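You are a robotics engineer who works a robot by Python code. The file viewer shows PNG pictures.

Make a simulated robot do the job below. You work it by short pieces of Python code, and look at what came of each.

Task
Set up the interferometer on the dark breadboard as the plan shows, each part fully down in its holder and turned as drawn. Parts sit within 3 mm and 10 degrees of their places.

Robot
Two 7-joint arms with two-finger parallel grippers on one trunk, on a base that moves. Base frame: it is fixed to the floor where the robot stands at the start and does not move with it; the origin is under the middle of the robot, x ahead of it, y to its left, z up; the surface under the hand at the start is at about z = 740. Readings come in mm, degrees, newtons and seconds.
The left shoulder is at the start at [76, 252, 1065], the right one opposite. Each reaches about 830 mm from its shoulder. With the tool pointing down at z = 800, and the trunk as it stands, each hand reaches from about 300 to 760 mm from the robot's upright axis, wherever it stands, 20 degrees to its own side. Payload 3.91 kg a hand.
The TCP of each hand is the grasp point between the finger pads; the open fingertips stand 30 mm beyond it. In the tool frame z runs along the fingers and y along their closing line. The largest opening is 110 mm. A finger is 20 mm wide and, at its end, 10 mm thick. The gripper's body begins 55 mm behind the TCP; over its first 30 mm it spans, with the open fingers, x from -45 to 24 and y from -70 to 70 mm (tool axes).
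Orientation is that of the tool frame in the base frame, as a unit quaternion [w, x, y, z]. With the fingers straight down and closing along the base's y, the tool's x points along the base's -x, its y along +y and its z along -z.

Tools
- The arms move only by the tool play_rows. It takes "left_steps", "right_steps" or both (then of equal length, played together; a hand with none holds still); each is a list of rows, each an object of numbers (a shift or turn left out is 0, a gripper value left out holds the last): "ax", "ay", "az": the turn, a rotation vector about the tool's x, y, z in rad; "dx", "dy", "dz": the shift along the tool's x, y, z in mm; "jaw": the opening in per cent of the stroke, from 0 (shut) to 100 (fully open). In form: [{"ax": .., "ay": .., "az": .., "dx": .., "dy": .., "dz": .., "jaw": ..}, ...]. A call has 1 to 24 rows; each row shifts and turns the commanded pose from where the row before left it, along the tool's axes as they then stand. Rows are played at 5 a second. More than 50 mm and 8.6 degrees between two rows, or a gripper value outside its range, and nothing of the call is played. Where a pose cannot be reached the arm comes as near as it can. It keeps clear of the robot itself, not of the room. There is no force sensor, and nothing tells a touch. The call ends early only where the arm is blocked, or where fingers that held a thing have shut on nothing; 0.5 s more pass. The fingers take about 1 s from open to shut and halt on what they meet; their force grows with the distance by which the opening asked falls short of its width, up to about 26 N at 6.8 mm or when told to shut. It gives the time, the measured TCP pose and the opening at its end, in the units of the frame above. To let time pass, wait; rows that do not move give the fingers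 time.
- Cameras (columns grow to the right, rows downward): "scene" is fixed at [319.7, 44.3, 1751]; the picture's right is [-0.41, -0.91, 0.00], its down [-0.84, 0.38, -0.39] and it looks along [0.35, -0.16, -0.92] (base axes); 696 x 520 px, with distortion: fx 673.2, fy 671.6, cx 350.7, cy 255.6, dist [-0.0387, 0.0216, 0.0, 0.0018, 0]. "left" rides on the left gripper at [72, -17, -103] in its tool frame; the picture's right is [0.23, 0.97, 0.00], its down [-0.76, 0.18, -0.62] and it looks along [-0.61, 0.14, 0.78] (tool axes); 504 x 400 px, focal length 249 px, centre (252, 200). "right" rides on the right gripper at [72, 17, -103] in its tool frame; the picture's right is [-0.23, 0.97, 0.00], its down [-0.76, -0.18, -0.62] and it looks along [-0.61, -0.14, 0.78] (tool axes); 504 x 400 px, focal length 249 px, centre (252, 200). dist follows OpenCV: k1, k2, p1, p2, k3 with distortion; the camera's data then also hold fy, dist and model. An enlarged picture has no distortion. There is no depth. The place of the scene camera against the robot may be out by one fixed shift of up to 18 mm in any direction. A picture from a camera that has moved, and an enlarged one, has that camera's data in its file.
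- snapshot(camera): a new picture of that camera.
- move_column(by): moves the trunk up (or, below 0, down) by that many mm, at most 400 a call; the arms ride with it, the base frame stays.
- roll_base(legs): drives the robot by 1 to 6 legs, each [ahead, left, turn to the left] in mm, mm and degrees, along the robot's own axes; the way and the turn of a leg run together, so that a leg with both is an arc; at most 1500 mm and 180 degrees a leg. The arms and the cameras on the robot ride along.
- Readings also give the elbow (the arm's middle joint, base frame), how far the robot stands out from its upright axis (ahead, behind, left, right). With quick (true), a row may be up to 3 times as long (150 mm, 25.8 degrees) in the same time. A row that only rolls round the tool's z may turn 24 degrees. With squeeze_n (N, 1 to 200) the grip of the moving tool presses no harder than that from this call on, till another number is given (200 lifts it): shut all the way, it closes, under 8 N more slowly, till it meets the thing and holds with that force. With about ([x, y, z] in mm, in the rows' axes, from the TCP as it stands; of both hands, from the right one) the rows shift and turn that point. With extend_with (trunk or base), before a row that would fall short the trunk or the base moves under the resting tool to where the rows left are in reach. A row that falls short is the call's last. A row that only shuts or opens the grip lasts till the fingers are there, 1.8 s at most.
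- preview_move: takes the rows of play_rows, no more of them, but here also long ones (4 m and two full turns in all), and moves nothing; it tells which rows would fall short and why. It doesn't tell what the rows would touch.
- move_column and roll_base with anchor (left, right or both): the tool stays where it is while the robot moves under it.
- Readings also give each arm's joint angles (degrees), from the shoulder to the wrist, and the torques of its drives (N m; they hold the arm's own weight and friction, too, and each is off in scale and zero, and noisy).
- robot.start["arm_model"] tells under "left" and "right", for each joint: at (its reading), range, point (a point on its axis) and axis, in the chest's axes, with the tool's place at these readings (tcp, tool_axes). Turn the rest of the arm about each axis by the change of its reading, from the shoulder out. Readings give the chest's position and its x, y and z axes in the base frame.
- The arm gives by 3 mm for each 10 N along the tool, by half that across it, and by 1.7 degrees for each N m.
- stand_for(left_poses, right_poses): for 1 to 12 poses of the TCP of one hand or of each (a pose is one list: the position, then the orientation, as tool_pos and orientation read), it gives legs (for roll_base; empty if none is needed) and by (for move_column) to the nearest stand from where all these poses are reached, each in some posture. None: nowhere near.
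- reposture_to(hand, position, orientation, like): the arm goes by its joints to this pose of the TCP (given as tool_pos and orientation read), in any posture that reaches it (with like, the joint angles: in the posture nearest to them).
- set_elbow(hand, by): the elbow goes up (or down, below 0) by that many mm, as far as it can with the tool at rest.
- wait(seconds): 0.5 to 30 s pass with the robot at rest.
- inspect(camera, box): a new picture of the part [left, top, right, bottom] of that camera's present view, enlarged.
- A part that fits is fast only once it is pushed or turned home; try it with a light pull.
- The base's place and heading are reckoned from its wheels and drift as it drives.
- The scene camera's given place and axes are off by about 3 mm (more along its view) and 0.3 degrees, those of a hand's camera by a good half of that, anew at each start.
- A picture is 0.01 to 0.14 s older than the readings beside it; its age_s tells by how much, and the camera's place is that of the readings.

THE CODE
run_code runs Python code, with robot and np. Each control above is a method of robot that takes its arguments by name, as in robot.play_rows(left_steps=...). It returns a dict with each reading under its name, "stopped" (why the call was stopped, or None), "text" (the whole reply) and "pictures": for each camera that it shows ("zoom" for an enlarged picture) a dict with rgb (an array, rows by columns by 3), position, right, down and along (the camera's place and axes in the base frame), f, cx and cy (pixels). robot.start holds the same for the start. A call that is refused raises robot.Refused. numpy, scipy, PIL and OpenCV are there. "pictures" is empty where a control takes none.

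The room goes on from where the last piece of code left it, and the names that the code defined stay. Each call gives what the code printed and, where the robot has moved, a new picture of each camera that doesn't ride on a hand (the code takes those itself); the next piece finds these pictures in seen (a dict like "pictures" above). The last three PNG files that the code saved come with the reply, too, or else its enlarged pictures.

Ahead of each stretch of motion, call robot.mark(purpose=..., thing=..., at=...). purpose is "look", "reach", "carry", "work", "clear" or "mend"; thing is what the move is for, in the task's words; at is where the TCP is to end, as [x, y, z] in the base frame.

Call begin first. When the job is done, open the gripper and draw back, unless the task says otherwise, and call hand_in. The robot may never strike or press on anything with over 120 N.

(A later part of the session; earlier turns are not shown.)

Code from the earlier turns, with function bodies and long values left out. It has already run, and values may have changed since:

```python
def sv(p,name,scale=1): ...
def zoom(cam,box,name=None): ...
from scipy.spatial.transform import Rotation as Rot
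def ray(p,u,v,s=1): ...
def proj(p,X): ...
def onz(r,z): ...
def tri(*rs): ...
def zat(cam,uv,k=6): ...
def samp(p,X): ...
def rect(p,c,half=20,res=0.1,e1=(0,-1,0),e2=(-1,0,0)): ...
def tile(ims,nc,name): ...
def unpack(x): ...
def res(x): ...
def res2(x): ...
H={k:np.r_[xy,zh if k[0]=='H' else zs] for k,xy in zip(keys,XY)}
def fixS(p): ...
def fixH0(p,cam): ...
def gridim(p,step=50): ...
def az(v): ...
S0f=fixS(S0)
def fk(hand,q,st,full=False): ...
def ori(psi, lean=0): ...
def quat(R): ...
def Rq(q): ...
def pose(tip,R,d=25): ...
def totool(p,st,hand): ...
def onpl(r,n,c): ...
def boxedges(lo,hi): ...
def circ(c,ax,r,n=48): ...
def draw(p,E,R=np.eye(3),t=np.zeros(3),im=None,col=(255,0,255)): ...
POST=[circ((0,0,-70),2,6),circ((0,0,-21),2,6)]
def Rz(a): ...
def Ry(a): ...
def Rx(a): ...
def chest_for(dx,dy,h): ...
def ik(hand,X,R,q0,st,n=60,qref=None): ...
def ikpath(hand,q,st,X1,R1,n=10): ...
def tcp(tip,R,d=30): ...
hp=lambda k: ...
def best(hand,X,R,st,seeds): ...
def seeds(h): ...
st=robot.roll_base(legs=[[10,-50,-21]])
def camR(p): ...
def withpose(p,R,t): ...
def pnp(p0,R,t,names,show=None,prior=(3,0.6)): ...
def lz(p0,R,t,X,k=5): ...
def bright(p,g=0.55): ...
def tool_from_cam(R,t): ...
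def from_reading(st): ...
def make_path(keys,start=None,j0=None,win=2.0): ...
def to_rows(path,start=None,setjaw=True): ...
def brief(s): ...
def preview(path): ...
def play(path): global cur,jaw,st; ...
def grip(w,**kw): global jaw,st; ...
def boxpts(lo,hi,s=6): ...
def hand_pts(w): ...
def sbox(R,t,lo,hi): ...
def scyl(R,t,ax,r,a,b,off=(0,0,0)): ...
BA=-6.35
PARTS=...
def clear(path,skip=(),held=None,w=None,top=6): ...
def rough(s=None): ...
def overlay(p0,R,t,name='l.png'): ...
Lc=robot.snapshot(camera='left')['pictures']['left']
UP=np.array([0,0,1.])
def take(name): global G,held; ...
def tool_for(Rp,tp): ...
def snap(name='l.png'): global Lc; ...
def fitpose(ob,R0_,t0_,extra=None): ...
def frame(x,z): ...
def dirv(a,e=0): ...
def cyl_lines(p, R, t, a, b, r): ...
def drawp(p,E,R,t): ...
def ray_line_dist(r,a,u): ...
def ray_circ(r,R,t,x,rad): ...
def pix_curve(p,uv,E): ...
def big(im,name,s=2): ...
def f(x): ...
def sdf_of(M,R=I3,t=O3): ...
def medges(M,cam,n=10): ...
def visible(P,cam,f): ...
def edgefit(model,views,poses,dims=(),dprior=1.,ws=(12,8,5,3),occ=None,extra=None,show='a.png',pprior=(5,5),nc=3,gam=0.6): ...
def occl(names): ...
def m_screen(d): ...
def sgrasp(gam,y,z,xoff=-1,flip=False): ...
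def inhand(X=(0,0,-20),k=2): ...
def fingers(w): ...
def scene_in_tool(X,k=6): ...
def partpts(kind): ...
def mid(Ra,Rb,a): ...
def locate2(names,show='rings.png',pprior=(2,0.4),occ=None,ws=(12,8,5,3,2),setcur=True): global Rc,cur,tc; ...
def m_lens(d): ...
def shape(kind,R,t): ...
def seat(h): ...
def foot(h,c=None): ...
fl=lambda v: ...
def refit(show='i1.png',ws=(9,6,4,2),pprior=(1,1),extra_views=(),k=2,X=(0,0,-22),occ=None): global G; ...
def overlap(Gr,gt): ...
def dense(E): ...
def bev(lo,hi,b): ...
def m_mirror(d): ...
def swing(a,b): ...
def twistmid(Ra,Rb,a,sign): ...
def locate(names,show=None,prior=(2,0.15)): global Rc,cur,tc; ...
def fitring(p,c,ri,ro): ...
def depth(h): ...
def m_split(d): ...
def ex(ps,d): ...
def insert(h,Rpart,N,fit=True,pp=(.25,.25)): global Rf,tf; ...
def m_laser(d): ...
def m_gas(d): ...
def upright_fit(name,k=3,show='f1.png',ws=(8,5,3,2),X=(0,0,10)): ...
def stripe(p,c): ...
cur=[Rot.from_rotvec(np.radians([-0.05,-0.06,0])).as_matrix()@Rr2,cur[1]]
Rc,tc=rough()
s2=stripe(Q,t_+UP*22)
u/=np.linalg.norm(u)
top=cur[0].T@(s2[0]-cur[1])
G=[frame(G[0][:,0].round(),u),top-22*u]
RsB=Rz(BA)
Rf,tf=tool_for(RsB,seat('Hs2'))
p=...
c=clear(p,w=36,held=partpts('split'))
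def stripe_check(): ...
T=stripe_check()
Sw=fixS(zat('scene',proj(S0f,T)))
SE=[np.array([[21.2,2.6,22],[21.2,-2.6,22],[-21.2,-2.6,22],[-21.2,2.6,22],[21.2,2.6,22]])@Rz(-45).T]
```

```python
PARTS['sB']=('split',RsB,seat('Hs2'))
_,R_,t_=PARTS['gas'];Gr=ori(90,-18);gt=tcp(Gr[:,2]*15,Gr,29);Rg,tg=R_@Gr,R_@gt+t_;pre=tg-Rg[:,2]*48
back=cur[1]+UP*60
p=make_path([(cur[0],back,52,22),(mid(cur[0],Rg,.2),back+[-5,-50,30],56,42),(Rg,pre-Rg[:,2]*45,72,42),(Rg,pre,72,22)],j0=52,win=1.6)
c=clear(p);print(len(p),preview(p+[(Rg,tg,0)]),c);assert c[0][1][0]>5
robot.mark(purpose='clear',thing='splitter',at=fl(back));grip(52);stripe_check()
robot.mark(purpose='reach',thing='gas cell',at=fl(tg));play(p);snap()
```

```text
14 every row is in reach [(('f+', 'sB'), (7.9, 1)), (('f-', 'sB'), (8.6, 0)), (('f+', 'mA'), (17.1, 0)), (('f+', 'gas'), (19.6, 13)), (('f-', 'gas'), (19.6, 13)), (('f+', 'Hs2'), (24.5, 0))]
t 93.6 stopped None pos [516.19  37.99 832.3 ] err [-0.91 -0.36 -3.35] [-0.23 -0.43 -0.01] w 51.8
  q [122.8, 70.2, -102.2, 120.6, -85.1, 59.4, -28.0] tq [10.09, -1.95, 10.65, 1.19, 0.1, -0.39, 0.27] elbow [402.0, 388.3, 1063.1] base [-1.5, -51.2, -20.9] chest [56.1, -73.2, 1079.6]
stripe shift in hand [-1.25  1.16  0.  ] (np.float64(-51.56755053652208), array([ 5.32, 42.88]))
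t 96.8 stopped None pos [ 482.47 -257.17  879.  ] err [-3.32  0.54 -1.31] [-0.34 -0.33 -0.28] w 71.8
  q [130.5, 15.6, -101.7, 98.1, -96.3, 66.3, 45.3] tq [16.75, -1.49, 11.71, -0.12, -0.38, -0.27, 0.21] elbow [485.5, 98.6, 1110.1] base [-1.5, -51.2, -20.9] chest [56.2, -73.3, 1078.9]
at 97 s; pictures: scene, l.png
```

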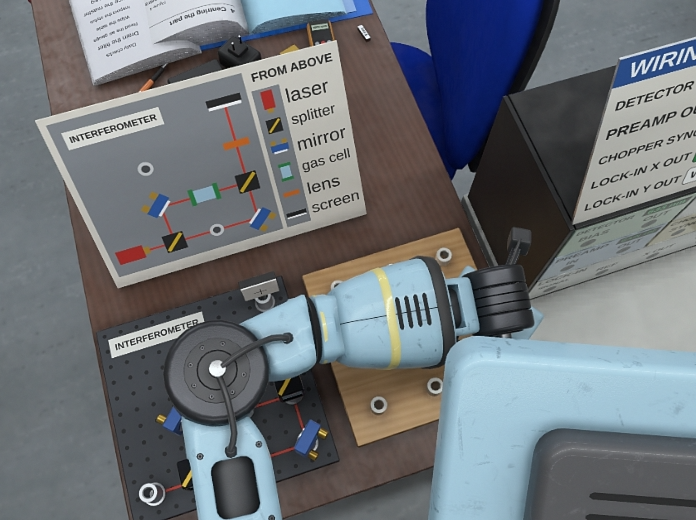

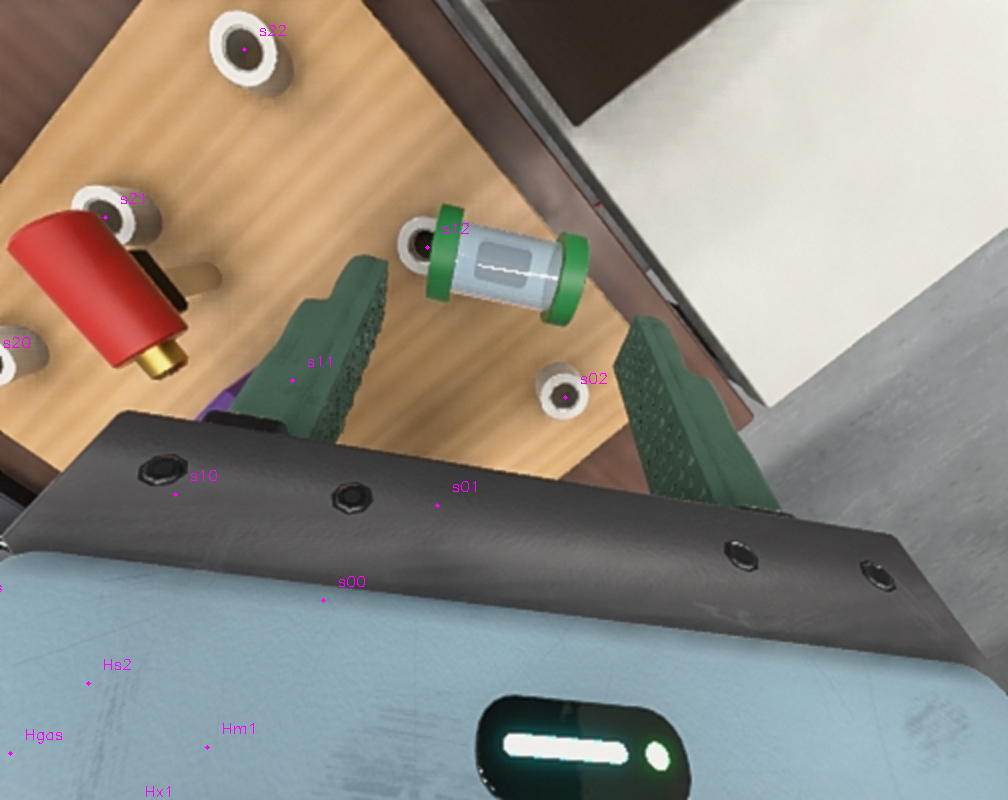

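```python
locate(['s22','s02','s12','s21'],None)
R_,t_=upright_fit('gas',X=(0,0,0));Rg,tg=R_@Gr,R_@gt+t_
p=make_path([(Rg,tg-Rg[:,2]*32,66,18),(Rg,tg,60,15)],win=1.2);c=clear(p);print(c);assert c[0][1][0]>4
play(p);snap()
def reorient():
    global cur,Rc,tc
    Rr,tr=from_reading(st);cur=[Rot.from_rotvec(np.radians([-0.06,-0.07,0])).as_matrix()@Rr,cur[1]];Rc,tc=rough()
reorient();R_,t_=upright_fit('gas',2.4,'f2.png',X=(0,0,0));tg=R_@gt+t_;print('off',Rg.T@(cur[1]-tg))
assert abs((Rg.T@(cur[1]-tg))[1])<1.8
u0=cur[0].T@UP
grip(0);reorient();upright_fit('gas',2.4,'i0.png',X=(0,0,0));take('gas');print(G,u0)
```

```text
pnp corr [-0.19  1.5   0.57 -0.13  0.13  0.15] res mm {'s22': 0.24, 's02': 0.11, 's12': 0.12, 's21': 0.23}
true-cmd [-1.26  0.92 -0.17] [-0.56 -0.27 -0.2 ] true-reading [2.06 0.38 1.14] [-0.21  0.07  0.08]
n [128] med res 0.26 dims [] delta [ 0.32  0.57 -0.31 -0.    0.   -0.34]
[(('f+', 'gas'), (5.1, 4)), (('f-', 'gas'), (5.1, 4)), (('cam', 'box'), (19.0, 4)), (('f-', 's12'), (28.7, 4)), (('body', 'dump'), (31.3, 4)), (('f-', 'dump'), (40.7, 4))]
t 98.2 stopped None pos [ 492.27 -271.25  833.2 ] err [-1.11 -1.17 -1.15] [ 0.24 -0.26  0.06] w 59.8
  q [125.7, 12.6, -103.9, 92.4, -99.6, 63.6, 43.6] tq [16.35, -2.38, 11.06, 0.32, -0.32, -0.37, 0.27] elbow [485.2, 80.8, 1085.4] base [-1.5, -51.2, -20.9] chest [56.2, -73.2, 1079.0]
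n [130] med res 0.38 dims [] delta [-1.27  0.33  0.04 -0.01  0.   -0.01]
off [ 0.85 -0.95  0.32]
t 99.1 stopped None pos [ 492.37 -271.25  833.2 ] err [-1.01 -1.17 -1.15] [ 0.06  0.07 -0.  ] w 50.0
  q [125.7, 12.6, -103.9, 92.4, -99.7, 63.6, 43.7] tq [16.84, -2.1, 11.34, 0.0, -0.19, -0.28, 0.24] elbow [485.2, 80.8, 1085.4] base [-1.5, -51.2, -20.9] chest [56.2, -73.2, 1079.0]
n [129] med res 0.32 dims [] delta [ 0.51  0.32 -0.02 -0.01  0.01 -0.2 ]
[array([[ 0.  , -0.95,  0.31],
       [-1.  , -0.  , -0.01],
       [ 0.01, -0.31, -0.95]]), array([-0.89,  0.44, 13.69])] [ 0.31 -0.01 -0.95]
at 99 s; pictures: scene, l.png, f2.png, i0.png
```

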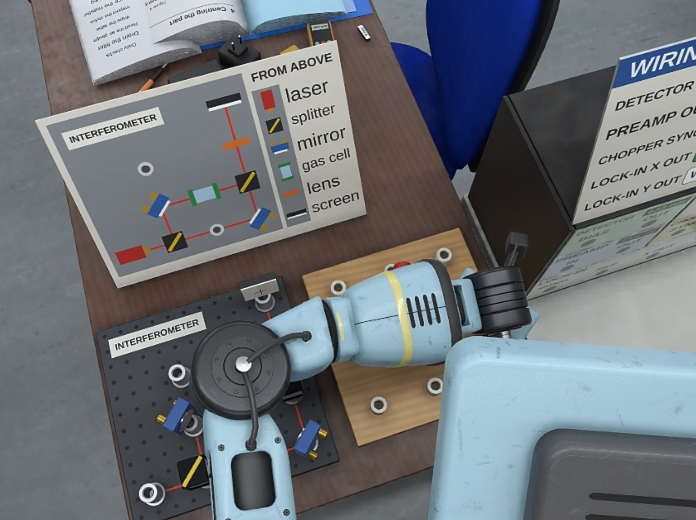

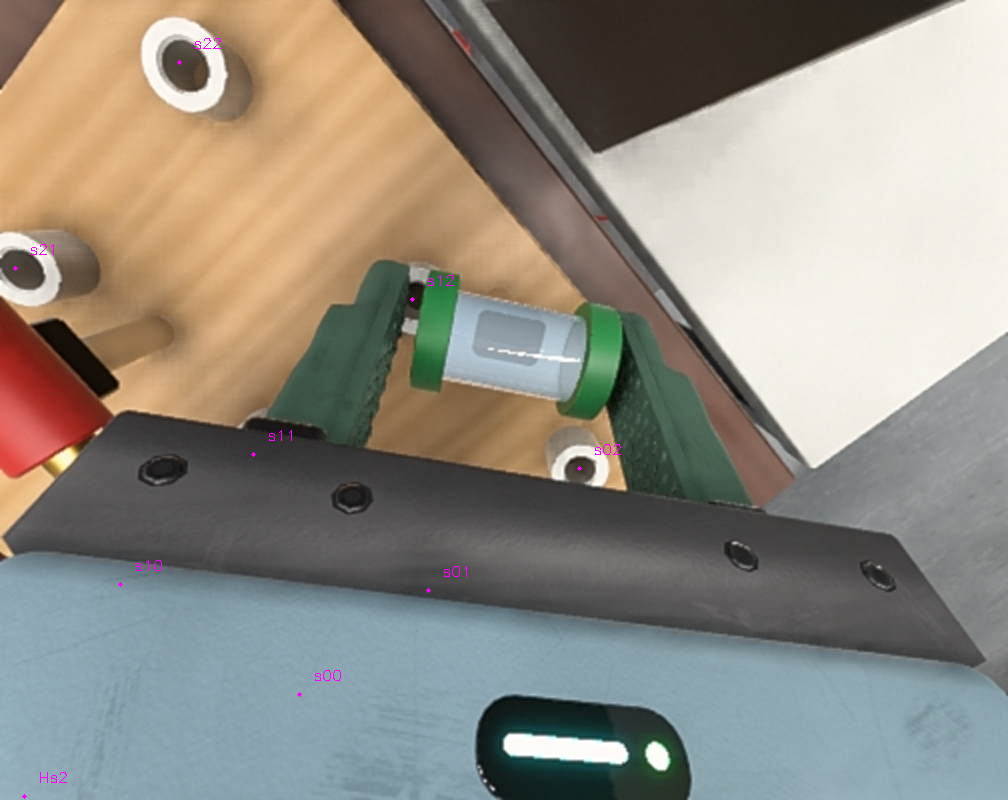

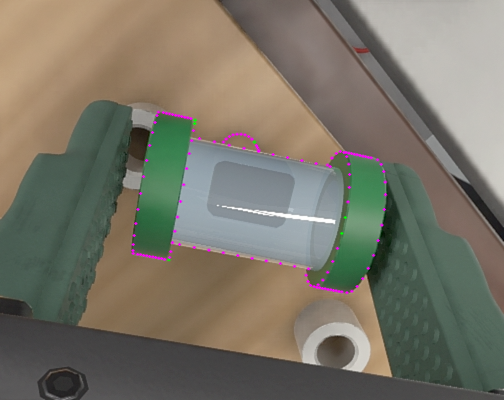

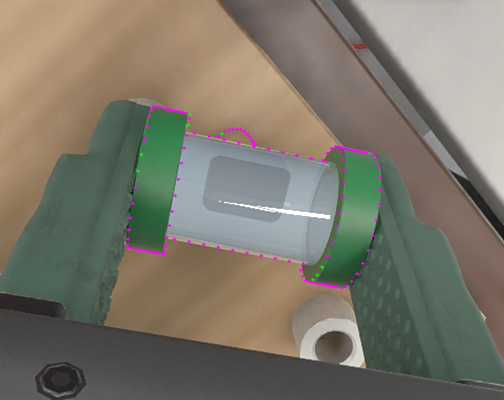

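```python
u=G[0][:,2].copy();u[1]=0;G=[frame([0,-1,0],u),G[1]];Ig0=inhand((0,0,-30),4)
Rgas=Rz(BA+90);Rf,tf=tool_for(Rgas,seat('Hgas'));robot.mark(purpose='carry',thing='gas cell',at=fl(tf))
p=make_path([(cur[0],cur[1]+UP*34+[-2,2,0],None,22),(mid(cur[0],Rf,.08),cur[1]+[-22,40,122],None,36),(Rf,tf+[-5,-25,116],None,42),(Rf,tf+UP*80,None,30),(Rf,tf+UP*38,None,18)],win=1.8)
c=clear(p,w=50,held=partpts('gas'));print(len(p),preview(p+[(Rf,tf,0)]),c)
assert c[0][1][0]>5
play(p);snap()
```

```text
18 every row is in reach [(('part', 'tray'), (7.0, 0)), (('part', 'Hgas'), (9.0, 17)), (('part', 's12'), (12.8, 0)), (('cam', 'box'), (18.8, 0)), (('part', 'table'), (21.0, 0)), (('f-', 'mB'), (22.2, 17))]
t 103.1 stopped None pos [522.4  110.05 877.3 ] err [ 1.05 -0.57 -1.03] [-0.07  0.02 -0.22] w 50.0
  q [138.3, 75.3, -109.9, 134.2, -107.3, 79.3, 75.4] tq [8.87, -5.13, 10.13, 0.38, -0.41, -0.16, 0.26] elbow [374.3, 412.8, 1088.6] base [-1.5, -51.2, -20.9] chest [56.6, -72.9, 1077.9]
at 103 s; pictures: scene, l.png
```

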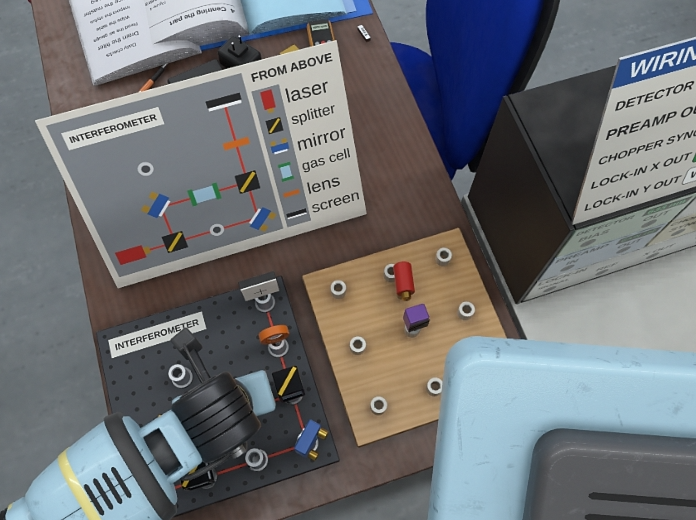

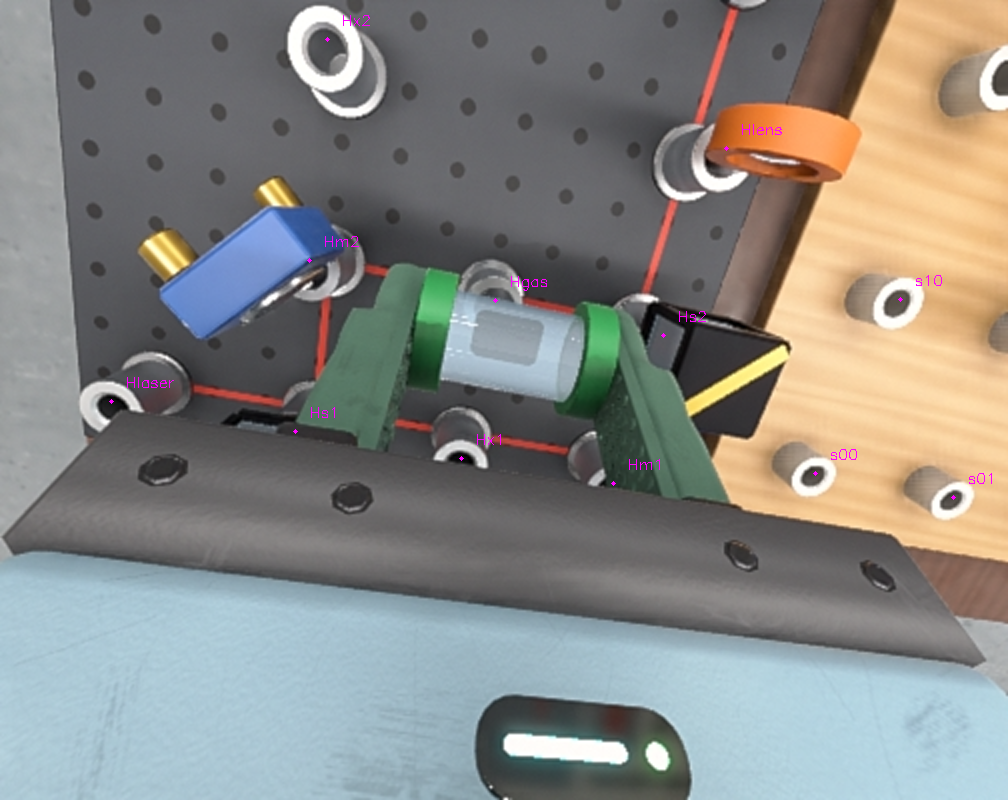

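```python
locate(['Hx2','Hlaser','s10','s00','s01','Hx1'],'r0.png');foot('Hgas')
Ig1=inhand((0,0,-30),4);ring=[(circ(H['Hgas'],2,r)-cur[1])@cur[0] for r in(8.14,12.5)]
tile([draw(bright(Ig0,.7),[circ((0,0,-67),2,6.35)],*G),draw(Ig1,ring,im=draw(bright(Ig1,.7),[circ((0,0,-67),2,6.35)],*G),col=(0,255,0)),bright(Ig1,.7)['rgb']],3,'a.png')
```

```text
pnp corr [ 1.47  0.11  0.15  0.13 -0.    0.07] res mm {'Hx2': 0.1, 'Hlaser': 0.07, 's10': 0.16, 's00': 0.12, 's01': 0.08, 'Hx1': 0.26}
true-cmd [ 2.92 -0.46 -0.5 ] [-0.02 -0.04 -0.22] true-reading [1.87 0.11 0.53] [ 0.05 -0.06 -0.  ]
foot-holder [ 2.97 -0.51  7.5 ] tilt deg [-0.04  0.02] yaw 83.4
at 103 s; pictures: r0.png, a.png
```

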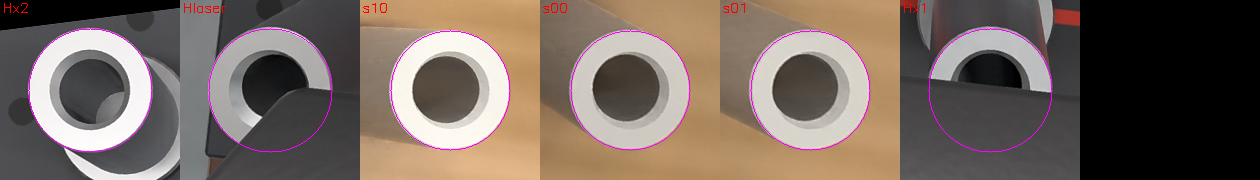

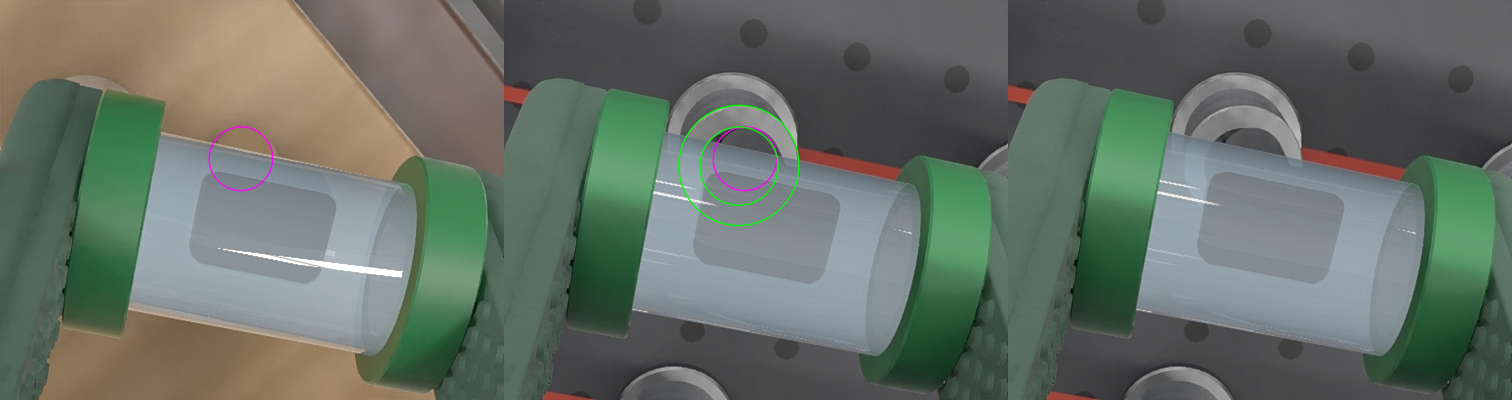

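```python
ok=insert('Hgas',Rgas,['Hx2','s00','s10'],fit=False)
locate(['Hx2','Hlens'],'r0.png');foot('Hgas');Ig2=inhand((0,0,-30),4);tile([bright(Ig1,.7)['rgb'],bright(Ig2,.7)['rgb']],2,'a.png')
```

```text
foot-holder [ 2.97 -0.51  7.5 ] tilt deg [-0.04  0.02] yaw 83.4
t 104.4 stopped None pos [518.61 110.68 861.8 ] err [-2.75  0.06 -1.53] [0.12 0.26 0.15] w 50.0
  q [136.5, 75.4, -110.7, 134.7, -109.4, 78.3, 76.7] tq [8.57, -4.28, 9.45, 0.81, -0.43, -0.17, 0.25] elbow [375.7, 411.7, 1084.5] base [-1.5, -51.2, -20.9] chest [56.7, -72.9, 1077.9]
pnp corr [0.02 1.08 1.86 0.03 0.01 0.05] res mm {'Hx2': 0.04, 's00': 0.08, 's10': 0.08}
true-cmd [-0.46  0.65  0.99] [0.07 0.21 0.13] true-reading [2.29 0.59 2.52] [-0.05 -0.05 -0.02]
foot-holder [-0.74  0.76 -6.02] tilt deg [ 0.21 -0.07] yaw 83.8
t 105.8 stopped None pos [518.6  109.78 838.  ] err [-2.52 -1.17 -0.33] [0.12 0.26 0.15] w 50.0
  q [134.4, 74.5, -114.4, 134.0, -113.9, 74.8, 78.5] tq [8.55, -3.96, 9.64, 1.32, -0.47, -0.23, 0.21] elbow [379.9, 409.1, 1080.8] base [-1.5, -51.2, -20.9] chest [56.3, -72.0, 1079.8]
pnp corr [ 0.07  1.26  0.28  0.01 -0.    0.05] res mm {'Hx2': 0.02, 'Hlens': 0.02}
true-cmd [-0.27  0.17  0.01] [0.05 0.2  0.13] true-reading [2.25 1.34 0.34] [-0.07 -0.06 -0.02]
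foot-holder [ -0.78   0.58 -32.01] tilt deg [ 0.2  -0.05] yaw 83.8
at 106 s; pictures: scene, l.png, r0.png, a.png
```

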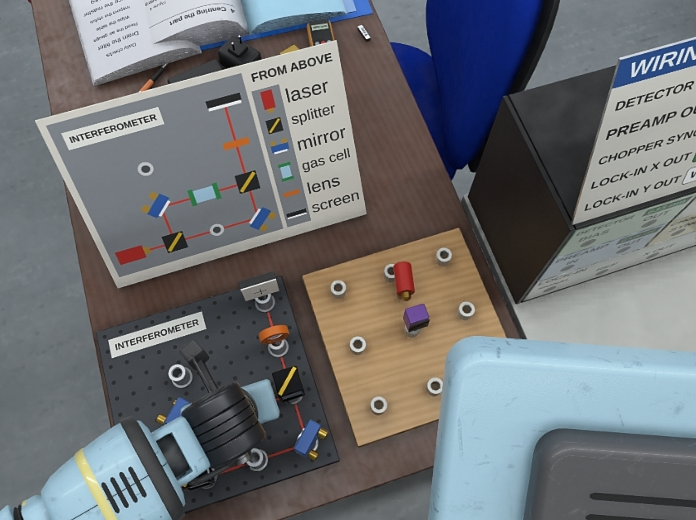

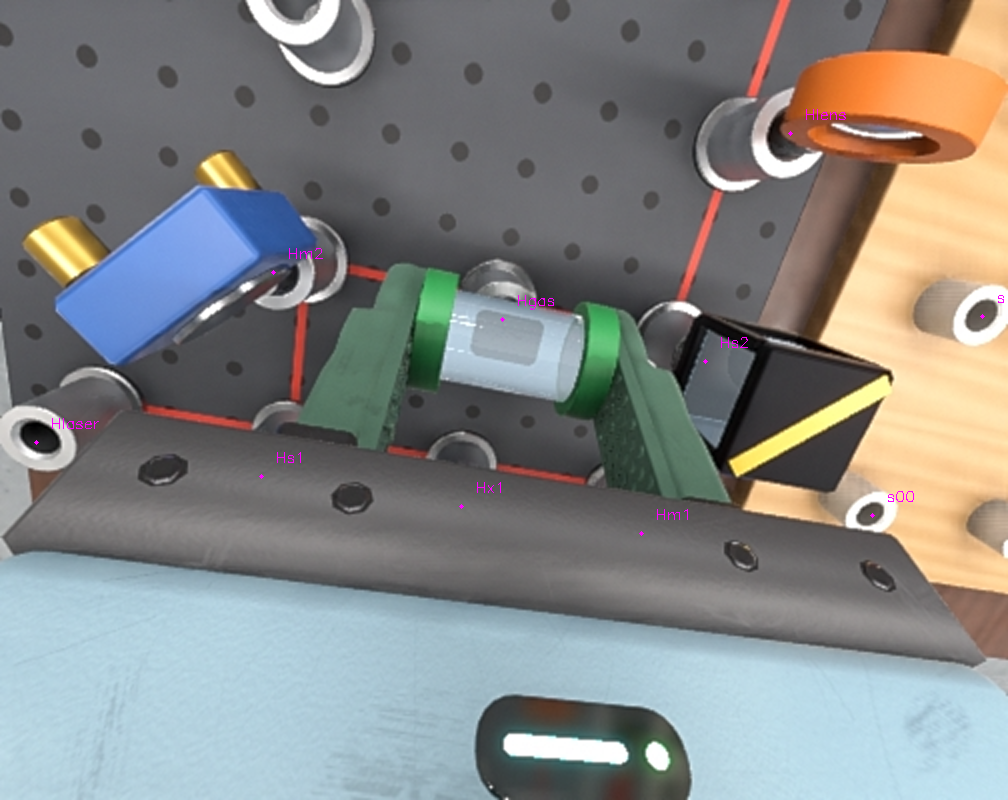

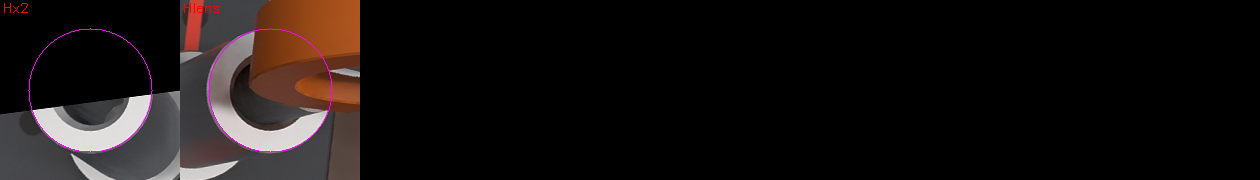

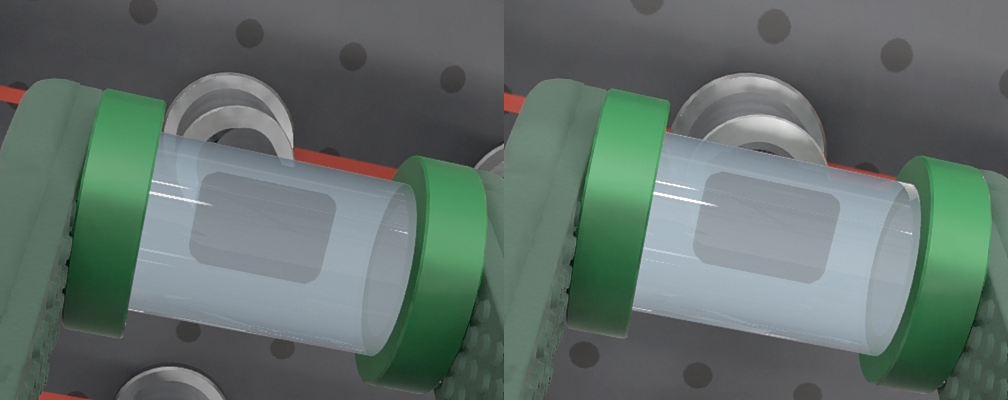

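```python
locate(['Hx2','Hlens','Hlaser','s10'],None);foot('Hgas')
PARTS['gas']=('gas',Rgas,seat('Hgas'))
_,R_,t_=PARTS['laser'];Gr=ori(0,12);gt=tcp(Gr[:,2]*15+[-1,0,0],Gr,29);Rg,tg=R_@Gr,R_@gt+t_;pre=tg-Rg[:,2]*45
back=cur[1]+UP*62
p=make_path([(cur[0],back,61,22),(mid(cur[0],Rg,.2),back+[10,-50,30],61,42),(Rg,pre-Rg[:,2]*45,50,42),(Rg,pre,50,22)],j0=61,win=1.6)
c=clear(p);print(len(p),preview(p+[(Rg,tg,0)]),c);assert c[0][1][0]>4
robot.mark(purpose='clear',thing='gas cell',at=fl(back));grip(61)
snap();locate(['Hx2','Hlens','Hlaser','s10'],None);refit(pprior=(1,.2),ws=(7,4,2),X=(0,0,0),show=None);foot('Hgas')
robot.mark(purpose='reach',thing='laser',at=fl(tg));play(p);snap()
```

```text
pnp corr [0.16 1.1  0.37 0.02 0.02 0.07] res mm {'Hx2': 0.08, 'Hlens': 0.09, 'Hlaser': 0.08, 's10': 0.07}
true-cmd [-0.08 -0.08  0.11] [0.   0.02 0.02] true-reading [2.17 1.26 0.44] [-0.06 -0.04 -0.  ]
foot-holder [ -0.88   0.5  -31.9 ] tilt deg [ 0.21 -0.05] yaw 83.8
15 every row is in reach [(('f+', 'gas'), (4.7, 0)), (('f-', 'gas'), (6.4, 1)), (('f-', 'mB'), (11.9, 0)), (('f+', 'sB'), (12.5, 0)), (('f+', 'laser'), (22.8, 14)), (('f-', 'laser'), (22.8, 14))]
t 106.4 stopped None pos [518.4  109.78 837.8 ] err [-2.37 -1.26 -0.64] [0.06 0.04 0.  ] w 61.1
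  q [134.4, 74.5, -114.4, 134.0, -114.0, 74.8, 78.5] tq [8.73, -4.2, 9.58, 0.64, -0.31, -0.17, 0.23] elbow [380.0, 410.3, 1079.2] base [-1.5, -51.2, -20.9] chest [56.3, -72.0, 1079.8]
pnp corr [ 0.11  1.2   0.33  0.01 -0.    0.05] res mm {'Hx2': 0.08, 'Hlens': 0.1, 'Hlaser': 0.09, 's10': 0.08}
true-cmd [-0.16  0.06 -0.1 ] [-0.01 -0.02 -0.02] true-reading [2.21 1.31 0.55] [-0.07 -0.06 -0.02]
n [131] med res 0.31 dims [] delta [ 0.61  0.37 -0.66 -0.07 -0.03  0.01]
foot in tool [-21.02   0.88  76.74] was [-21.6    0.44  77.41]
foot-holder [ -0.72   0.07 -31.18] tilt deg [0.23 0.01] yaw 83.8
t 109.7 stopped None pos [ 598.49 -184.9   877.5 ] err [-2.51 -1.23 -1.24] [ 0.07 -0.02 -0.27] w 52.1
  q [127.4, 10.8, -102.1, 56.3, -70.7, 92.1, 45.8] tq [19.33, -1.53, 9.22, -0.45, 0.15, -0.04, 0.23] elbow [482.7, 69.4, 1090.8] base [-1.5, -51.2, -20.9] chest [56.1, -72.1, 1077.1]
at 110 s; pictures: scene, l.png
```

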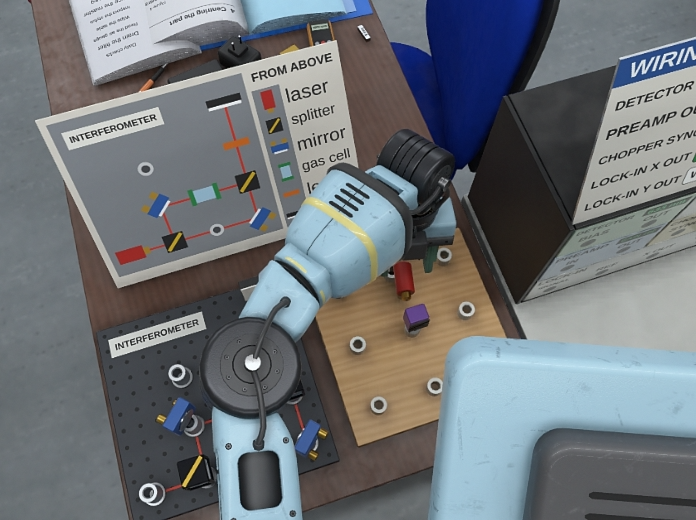

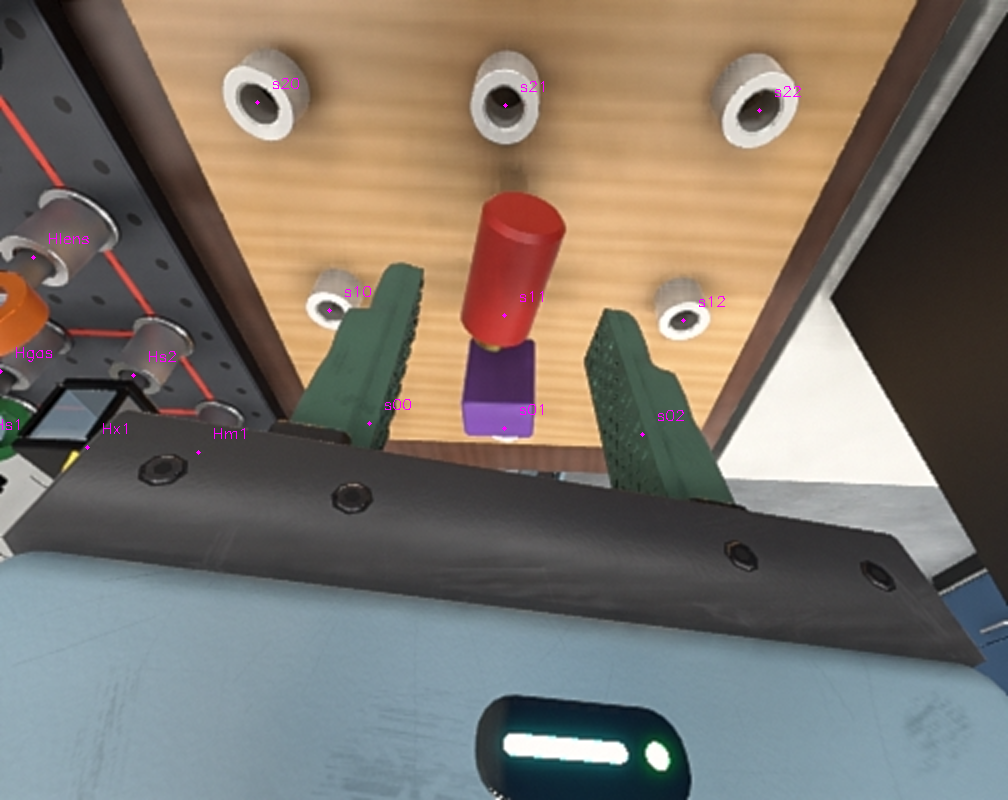

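```python
N=['s20','s21','s22','s12'];locate(N,None)
R_,t_=upright_fit('laser',X=(0,0,-15));Rg,tg=R_@Gr,R_@gt+t_
p=make_path([(Rg,tg-Rg[:,2]*30,43,18),(Rg,tg,37,15)],win=1.2);c=clear(p);print(c);assert c[0][1][0]>4
play(p);snap();locate(N[:3],None);R_,t_=upright_fit('laser',2.2,'f2.png',X=(0,0,-10));tg=R_@gt+t_;off=cur[0].T@(cur[1]-tg);print('off',off)
assert abs(off[1])<2
if abs(off[1])>0.7:
    play([(cur[0],cur[1]-cur[0][:,1]*off[1],33.)]);snap();locate(N[:3],None);print('off',cur[0].T@(cur[1]-tg))
grip(0);snap();locate(N[:3],None);take('laser');refit('i0.png',pprior=(.6,.6),X=(0,0,-12),k=2.2);print(G)
```

```text
pnp corr [ 0.79  0.81  0.46  0.16 -0.03  0.11] res mm {'s20': 0.21, 's21': 0.21, 's22': 0.07, 's12': 0.12}
true-cmd [ 0.46 -0.24 -0.28] [ 0.16 -0.12 -0.23] true-reading [2.97 1.   0.96] [ 0.09 -0.09  0.04]
n [84] med res 0.29 dims [] delta [-1.04  0.25  0.01  0.03  0.01 -0.01]
[(('f+', 'laser'), (5.0, 4)), (('f-', 'laser'), (5.0, 4)), (('f+', 'dump'), (24.5, 4)), (('f-', 'dump'), (33.1, 4)), (('f-', 's21'), (34.1, 4)), (('f+', 's21'), (41.5, 4))]
t 111.1 stopped None pos [ 587.13 -180.22  834.2 ] err [-4.    0.12 -0.53] [-0.11  0.01  0.22] w 37.0
  q [123.9, 12.3, -103.4, 60.6, -72.8, 87.6, 48.5] tq [18.89, -2.81, 9.1, -0.68, 0.21, -0.04, 0.26] elbow [486.0, 81.4, 1072.0] base [-1.5, -51.2, -20.9] chest [56.1, -72.1, 1077.1]
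pnp corr [-0.31  0.48  0.45  0.23 -0.01  0.16] res mm {'s20': 0.15, 's21': 0.22, 's22': 0.07}
true-cmd [-1.43  0.12  0.11] [ 0.04 -0.07  0.31] true-reading [2.57 0.   0.64] [ 0.15 -0.07  0.09]
n [80] med res 0.27 dims [] delta [-0.1   0.09  0.05  0.   -0.    0.06]
off [-1.25  0.4   0.2 ]
t 111.7 stopped None pos [ 587.13 -180.42  834.2 ] err [-2.57 -0.2  -0.64] [-0.15  0.07 -0.09] w 26.1
  q [123.9, 12.3, -103.4, 60.6, -72.8, 87.6, 48.5] tq [18.68, -2.01, 9.08, 0.13, 0.11, -0.01, 0.3] elbow [486.0, 81.4, 1072.0] base [-1.5, -51.2, -20.9] chest [56.0, -72.2, 1077.1]
pnp corr [ 0.55  0.27  0.48  0.21 -0.02  0.16] res mm {'s20': 0.15, 's21': 0.22, 's22': 0.07}
true-cmd [ 0.16 -0.27  0.07] [-0.01 -0.01 -0.  ] true-reading [ 2.73 -0.07  0.71] [ 0.13 -0.08  0.09]
n [73] med res 0.19 dims [] delta [ 0.47  0.92 -0.87  0.7  -0.18 -0.53]
foot in tool [14.16 -0.56 78.85] was [13.89 -0.55 79.68]
[array([[-0.98,  0.  , -0.2 ],
       [ 0.  ,  1.  ,  0.01],
       [ 0.2 ,  0.01, -0.98]]), array([ 0.51,  0.31, 13.26])]
at 112 s; pictures: scene, f2.png, l.png, i0.png
```

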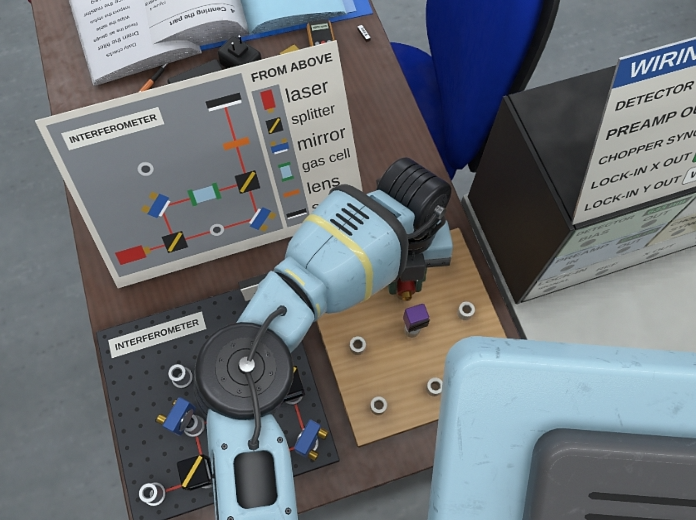

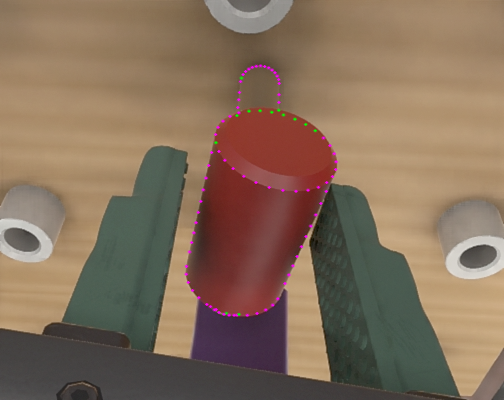

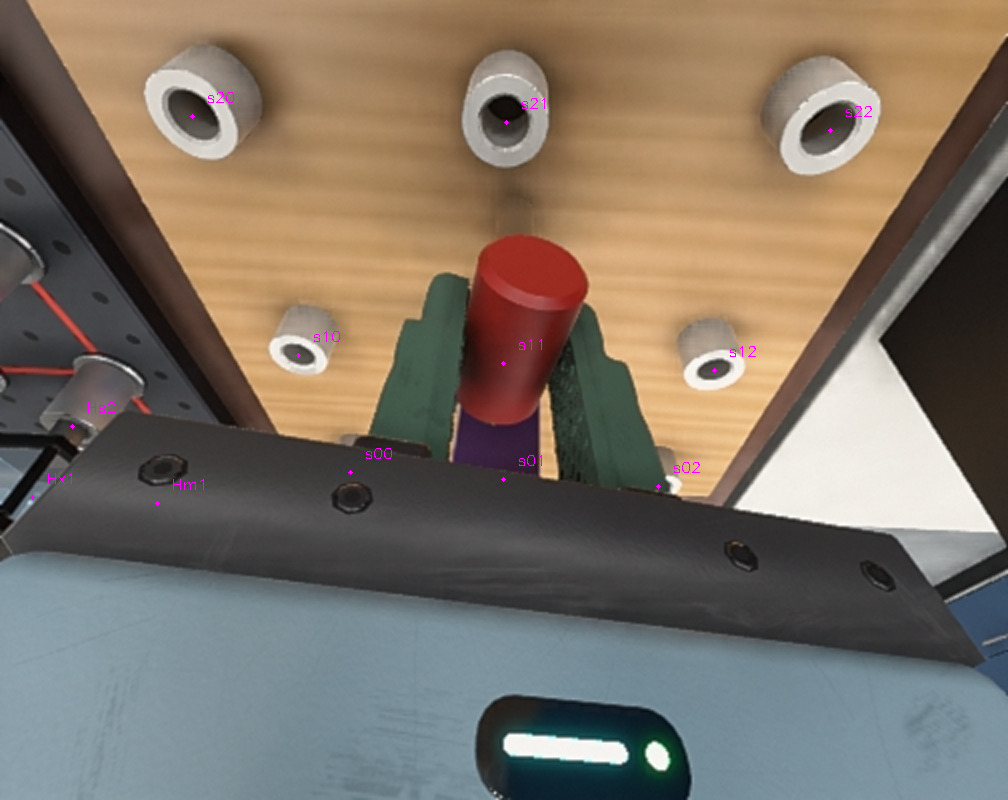

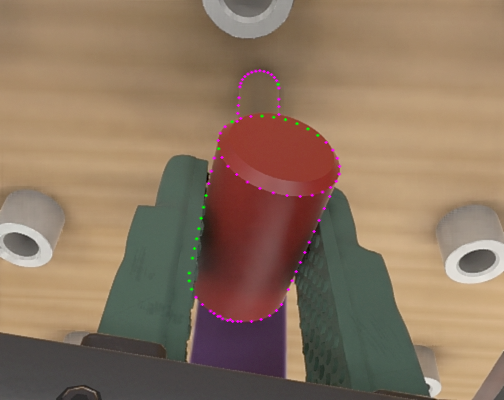

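```python
Rlas=Rz(BA-90);Rf,tf=tool_for(Rlas,seat('Hlaser'));robot.mark(purpose='carry',thing='laser',at=fl(tf))
p=make_path([(cur[0],cur[1]+UP*34+[2,0,0],None,22),(mid(cur[0],Rf,.12),cur[1]+[2,35,126],None,36),(mid(cur[0],Rf,.9),tf+[3,-25,120],None,42),(Rf,tf+UP*76,None,30),(Rf,tf+UP*38,None,18)],win=1.8)
c=clear(p,w=27,held=partpts('laser'));print(len(p),preview(p+[(Rf,tf,0)]),c)
assert c[0][1][0]>5
play(p);snap()
```

```text
20 every row is in reach [(('part', 'tray'), (7.9, 0)), (('part', 'Hlaser'), (9.0, 19)), (('part', 'dump'), (13.8, 0)), (('part', 's21'), (19.4, 1)), (('part', 'table'), (21.9, 0)), (('f+', 'dump'), (23.9, 0))]
t 116.2 stopped None pos [465.34 268.66 875.  ] err [-1.22 -0.74 -3.12] [-0.32  0.05 -0.06] w 26.1
  q [141.7, 108.0, -106.2, 126.8, -83.6, 88.2, 124.4] tq [3.2, -6.44, 10.29, 1.39, 0.46, -0.17, 0.31] elbow [214.2, 485.6, 1032.5] base [-1.5, -51.2, -20.9] chest [55.7, -71.9, 1076.0]
at 116 s; pictures: scene, l.png
```

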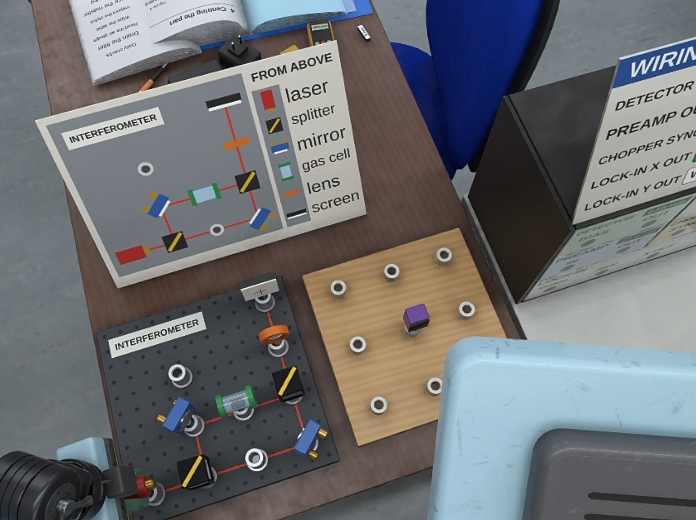

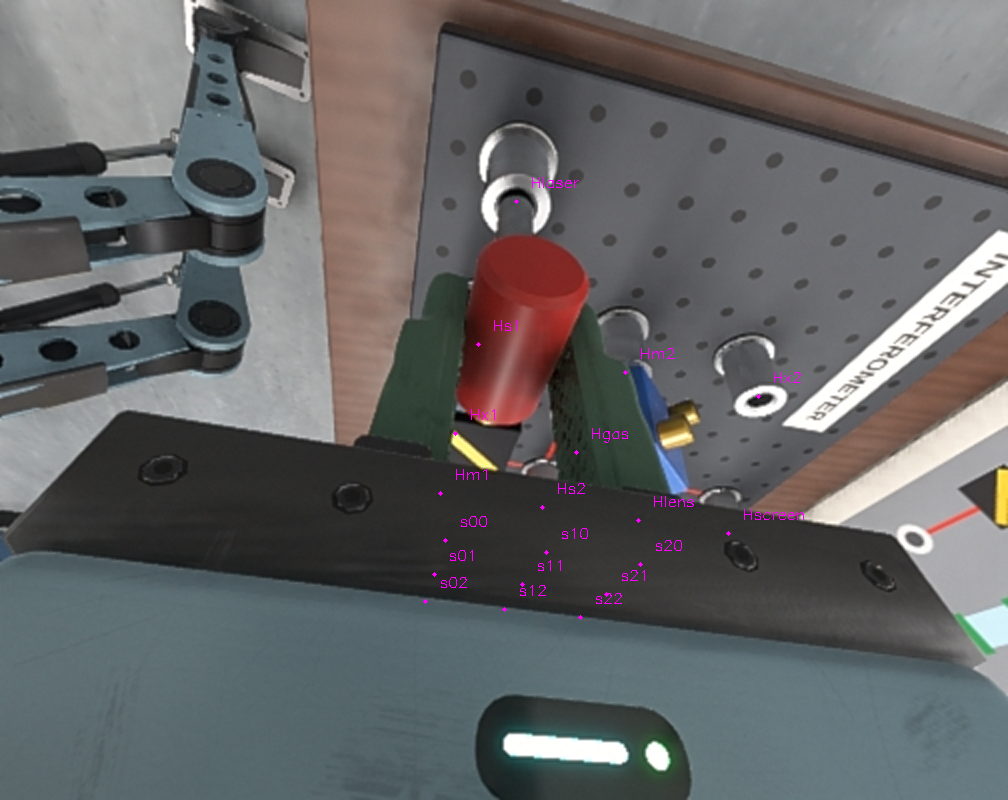

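```python
locate(['Hlaser','Hx2'],'r0.png');foot('Hlaser')
Sx=scene_in_tool(cur[0]@(G[1]-20*G[0][:,2])+cur[1]);refit(pprior=(.3,.3),ws=(5,3,2),X=(0,0,-15),k=2.4);e=foot('Hlaser')
Ih=inhand((0,0,-67),6);ring=[(circ(H['Hlaser'],2,r)-cur[1])@cur[0] for r in(8.14,12.5)];EL=[circ((0,0,-67),2,6.35),circ((19,0,0),0,13.5),circ((28,0,0),0,7)]
tile([draw(v,ring,im=draw(bright(v,.7),EL,*G),col=(0,255,0)) for v in(Ih,Sx)],2,'a.png')
```

```text
pnp corr [-0.48  1.54 -1.83  0.08  0.07  0.14] res mm {'Hlaser': 0.04, 'Hx2': 0.04}
true-cmd [-0.08  0.81 -3.64] [-0.32  0.06  0.01] true-reading [ 1.14  1.55 -0.52] [0.   0.01 0.07]
foot-holder [-0.17  0.37  4.38] tilt deg [0.06 0.32] yaw -96.3
n [75] med res 0.27 dims [] delta [ 0.14 -0.01 -0.25  0.06  0.03 -0.05]
foot in tool [14.34 -0.65 78.59] was [14.16 -0.56 78.85]
foot-holder [-0.24  0.61  4.6 ] tilt deg [0.13 0.28] yaw -96.3
at 116 s; pictures: r0.png, i1.png, a.png
```

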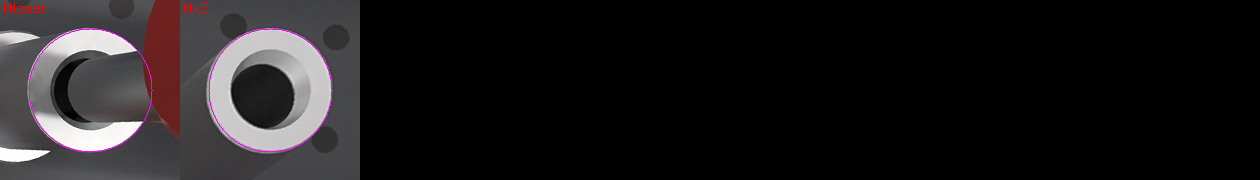

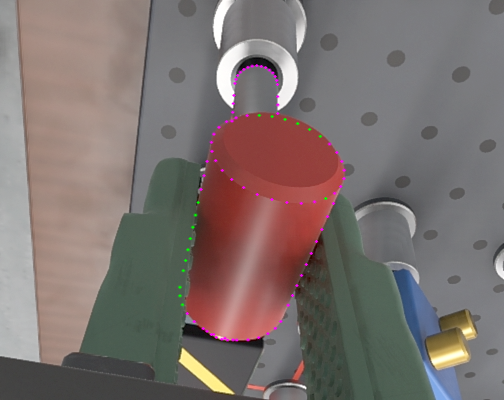

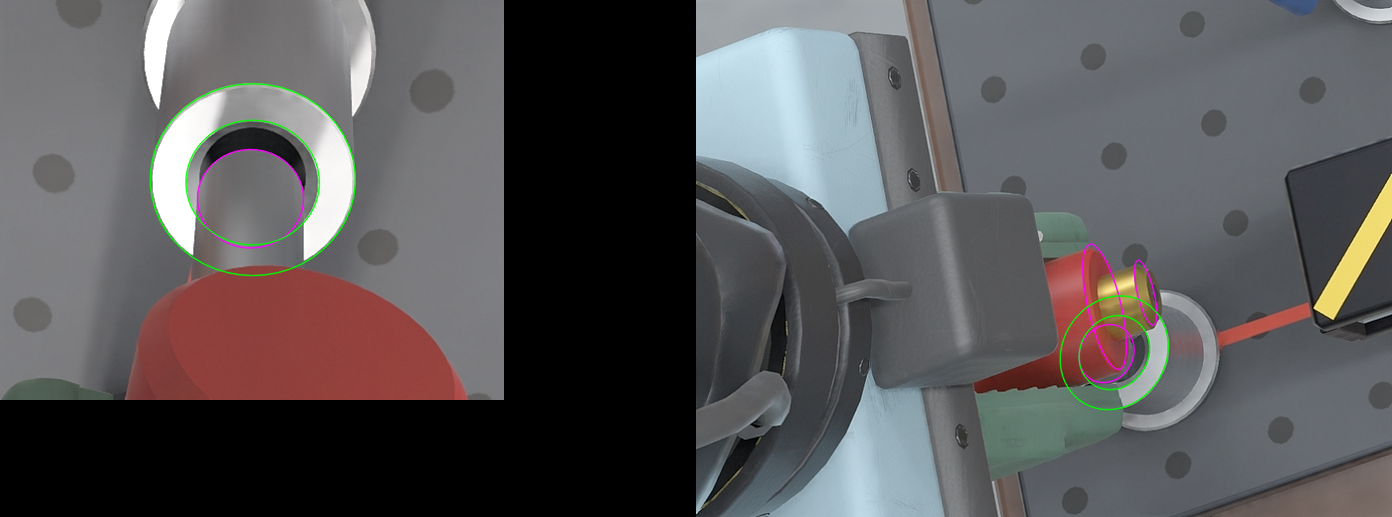

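```python
ok=insert('Hlaser',Rlas,['Hlaser','Hx2'],pp=(.2,.2))
locate(['Hlaser','Hx2'],'r0.png');foot('Hlaser')
```

```text
foot-holder [-0.24  0.61  4.6 ] tilt deg [0.13 0.28] yaw -96.3
t 117.2 stopped None pos [464.83 268.06 862.6 ] err [-1.71 -1.16 -0.3 ] [-0.11  0.09 -0.1 ] w 26.1
  q [140.5, 107.8, -107.6, 126.8, -85.0, 86.1, 124.3] tq [3.5, -5.67, 11.01, 0.94, -0.33, -0.27, 0.22] elbow [214.2, 483.8, 1036.1] base [-1.6, -51.2, -20.9] chest [55.6, -72.1, 1076.3]
pnp corr [0.27 0.92 0.43 0.04 0.05 0.22] res mm {'Hlaser': 0.05, 'Hx2': 0.06}
true-cmd [ 0.6  -0.06  0.11] [-0.15  0.08  0.05] true-reading [2.31 1.1  0.4 ] [-0.04 -0.01  0.15]
n [71] med res 0.24 dims [] delta [ 0.06  0.03 -0.05  0.03  0.08 -0.06]
foot in tool [14.49 -0.67 78.52] was [14.34 -0.65 78.59]
foot-holder [ 0.49 -0.1  -6.85] tilt deg [0.11 0.06] yaw -96.2
t 118.6 stopped None pos [465.93 268.06 839.  ] err [-0.91 -1.14  1.1 ] [-0.2   0.03 -0.02] w 26.1
  q [137.9, 107.6, -110.5, 126.3, -87.3, 81.4, 123.4] tq [2.07, -5.57, 10.49, 0.57, -0.65, -0.14, 0.23] elbow [213.2, 485.1, 1035.7] base [-1.5, -51.2, -20.9] chest [55.4, -72.2, 1076.3]
n [56] med res 0.25 dims [] delta [-0.02 -0.02 -0.06  0.01 -0.12  0.03]
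foot in tool [14.33 -0.7  78.49] was [14.49 -0.67 78.52]
pnp corr [-0.63  0.79 -0.08  0.07  0.09  0.25] res mm {'Hlaser': 0.07, 'Hx2': 0.07}
true-cmd [ 0.08 -0.14  0.25] [-0.22  0.06  0.16] true-reading [ 0.98  1.   -0.85] [-0.01  0.03  0.18]
foot-holder [  0.25  -0.45 -31.64] tilt deg [0.11 0.25] yaw -96.2
at 119 s; pictures: scene, l.png, i1.png, r0.png
```

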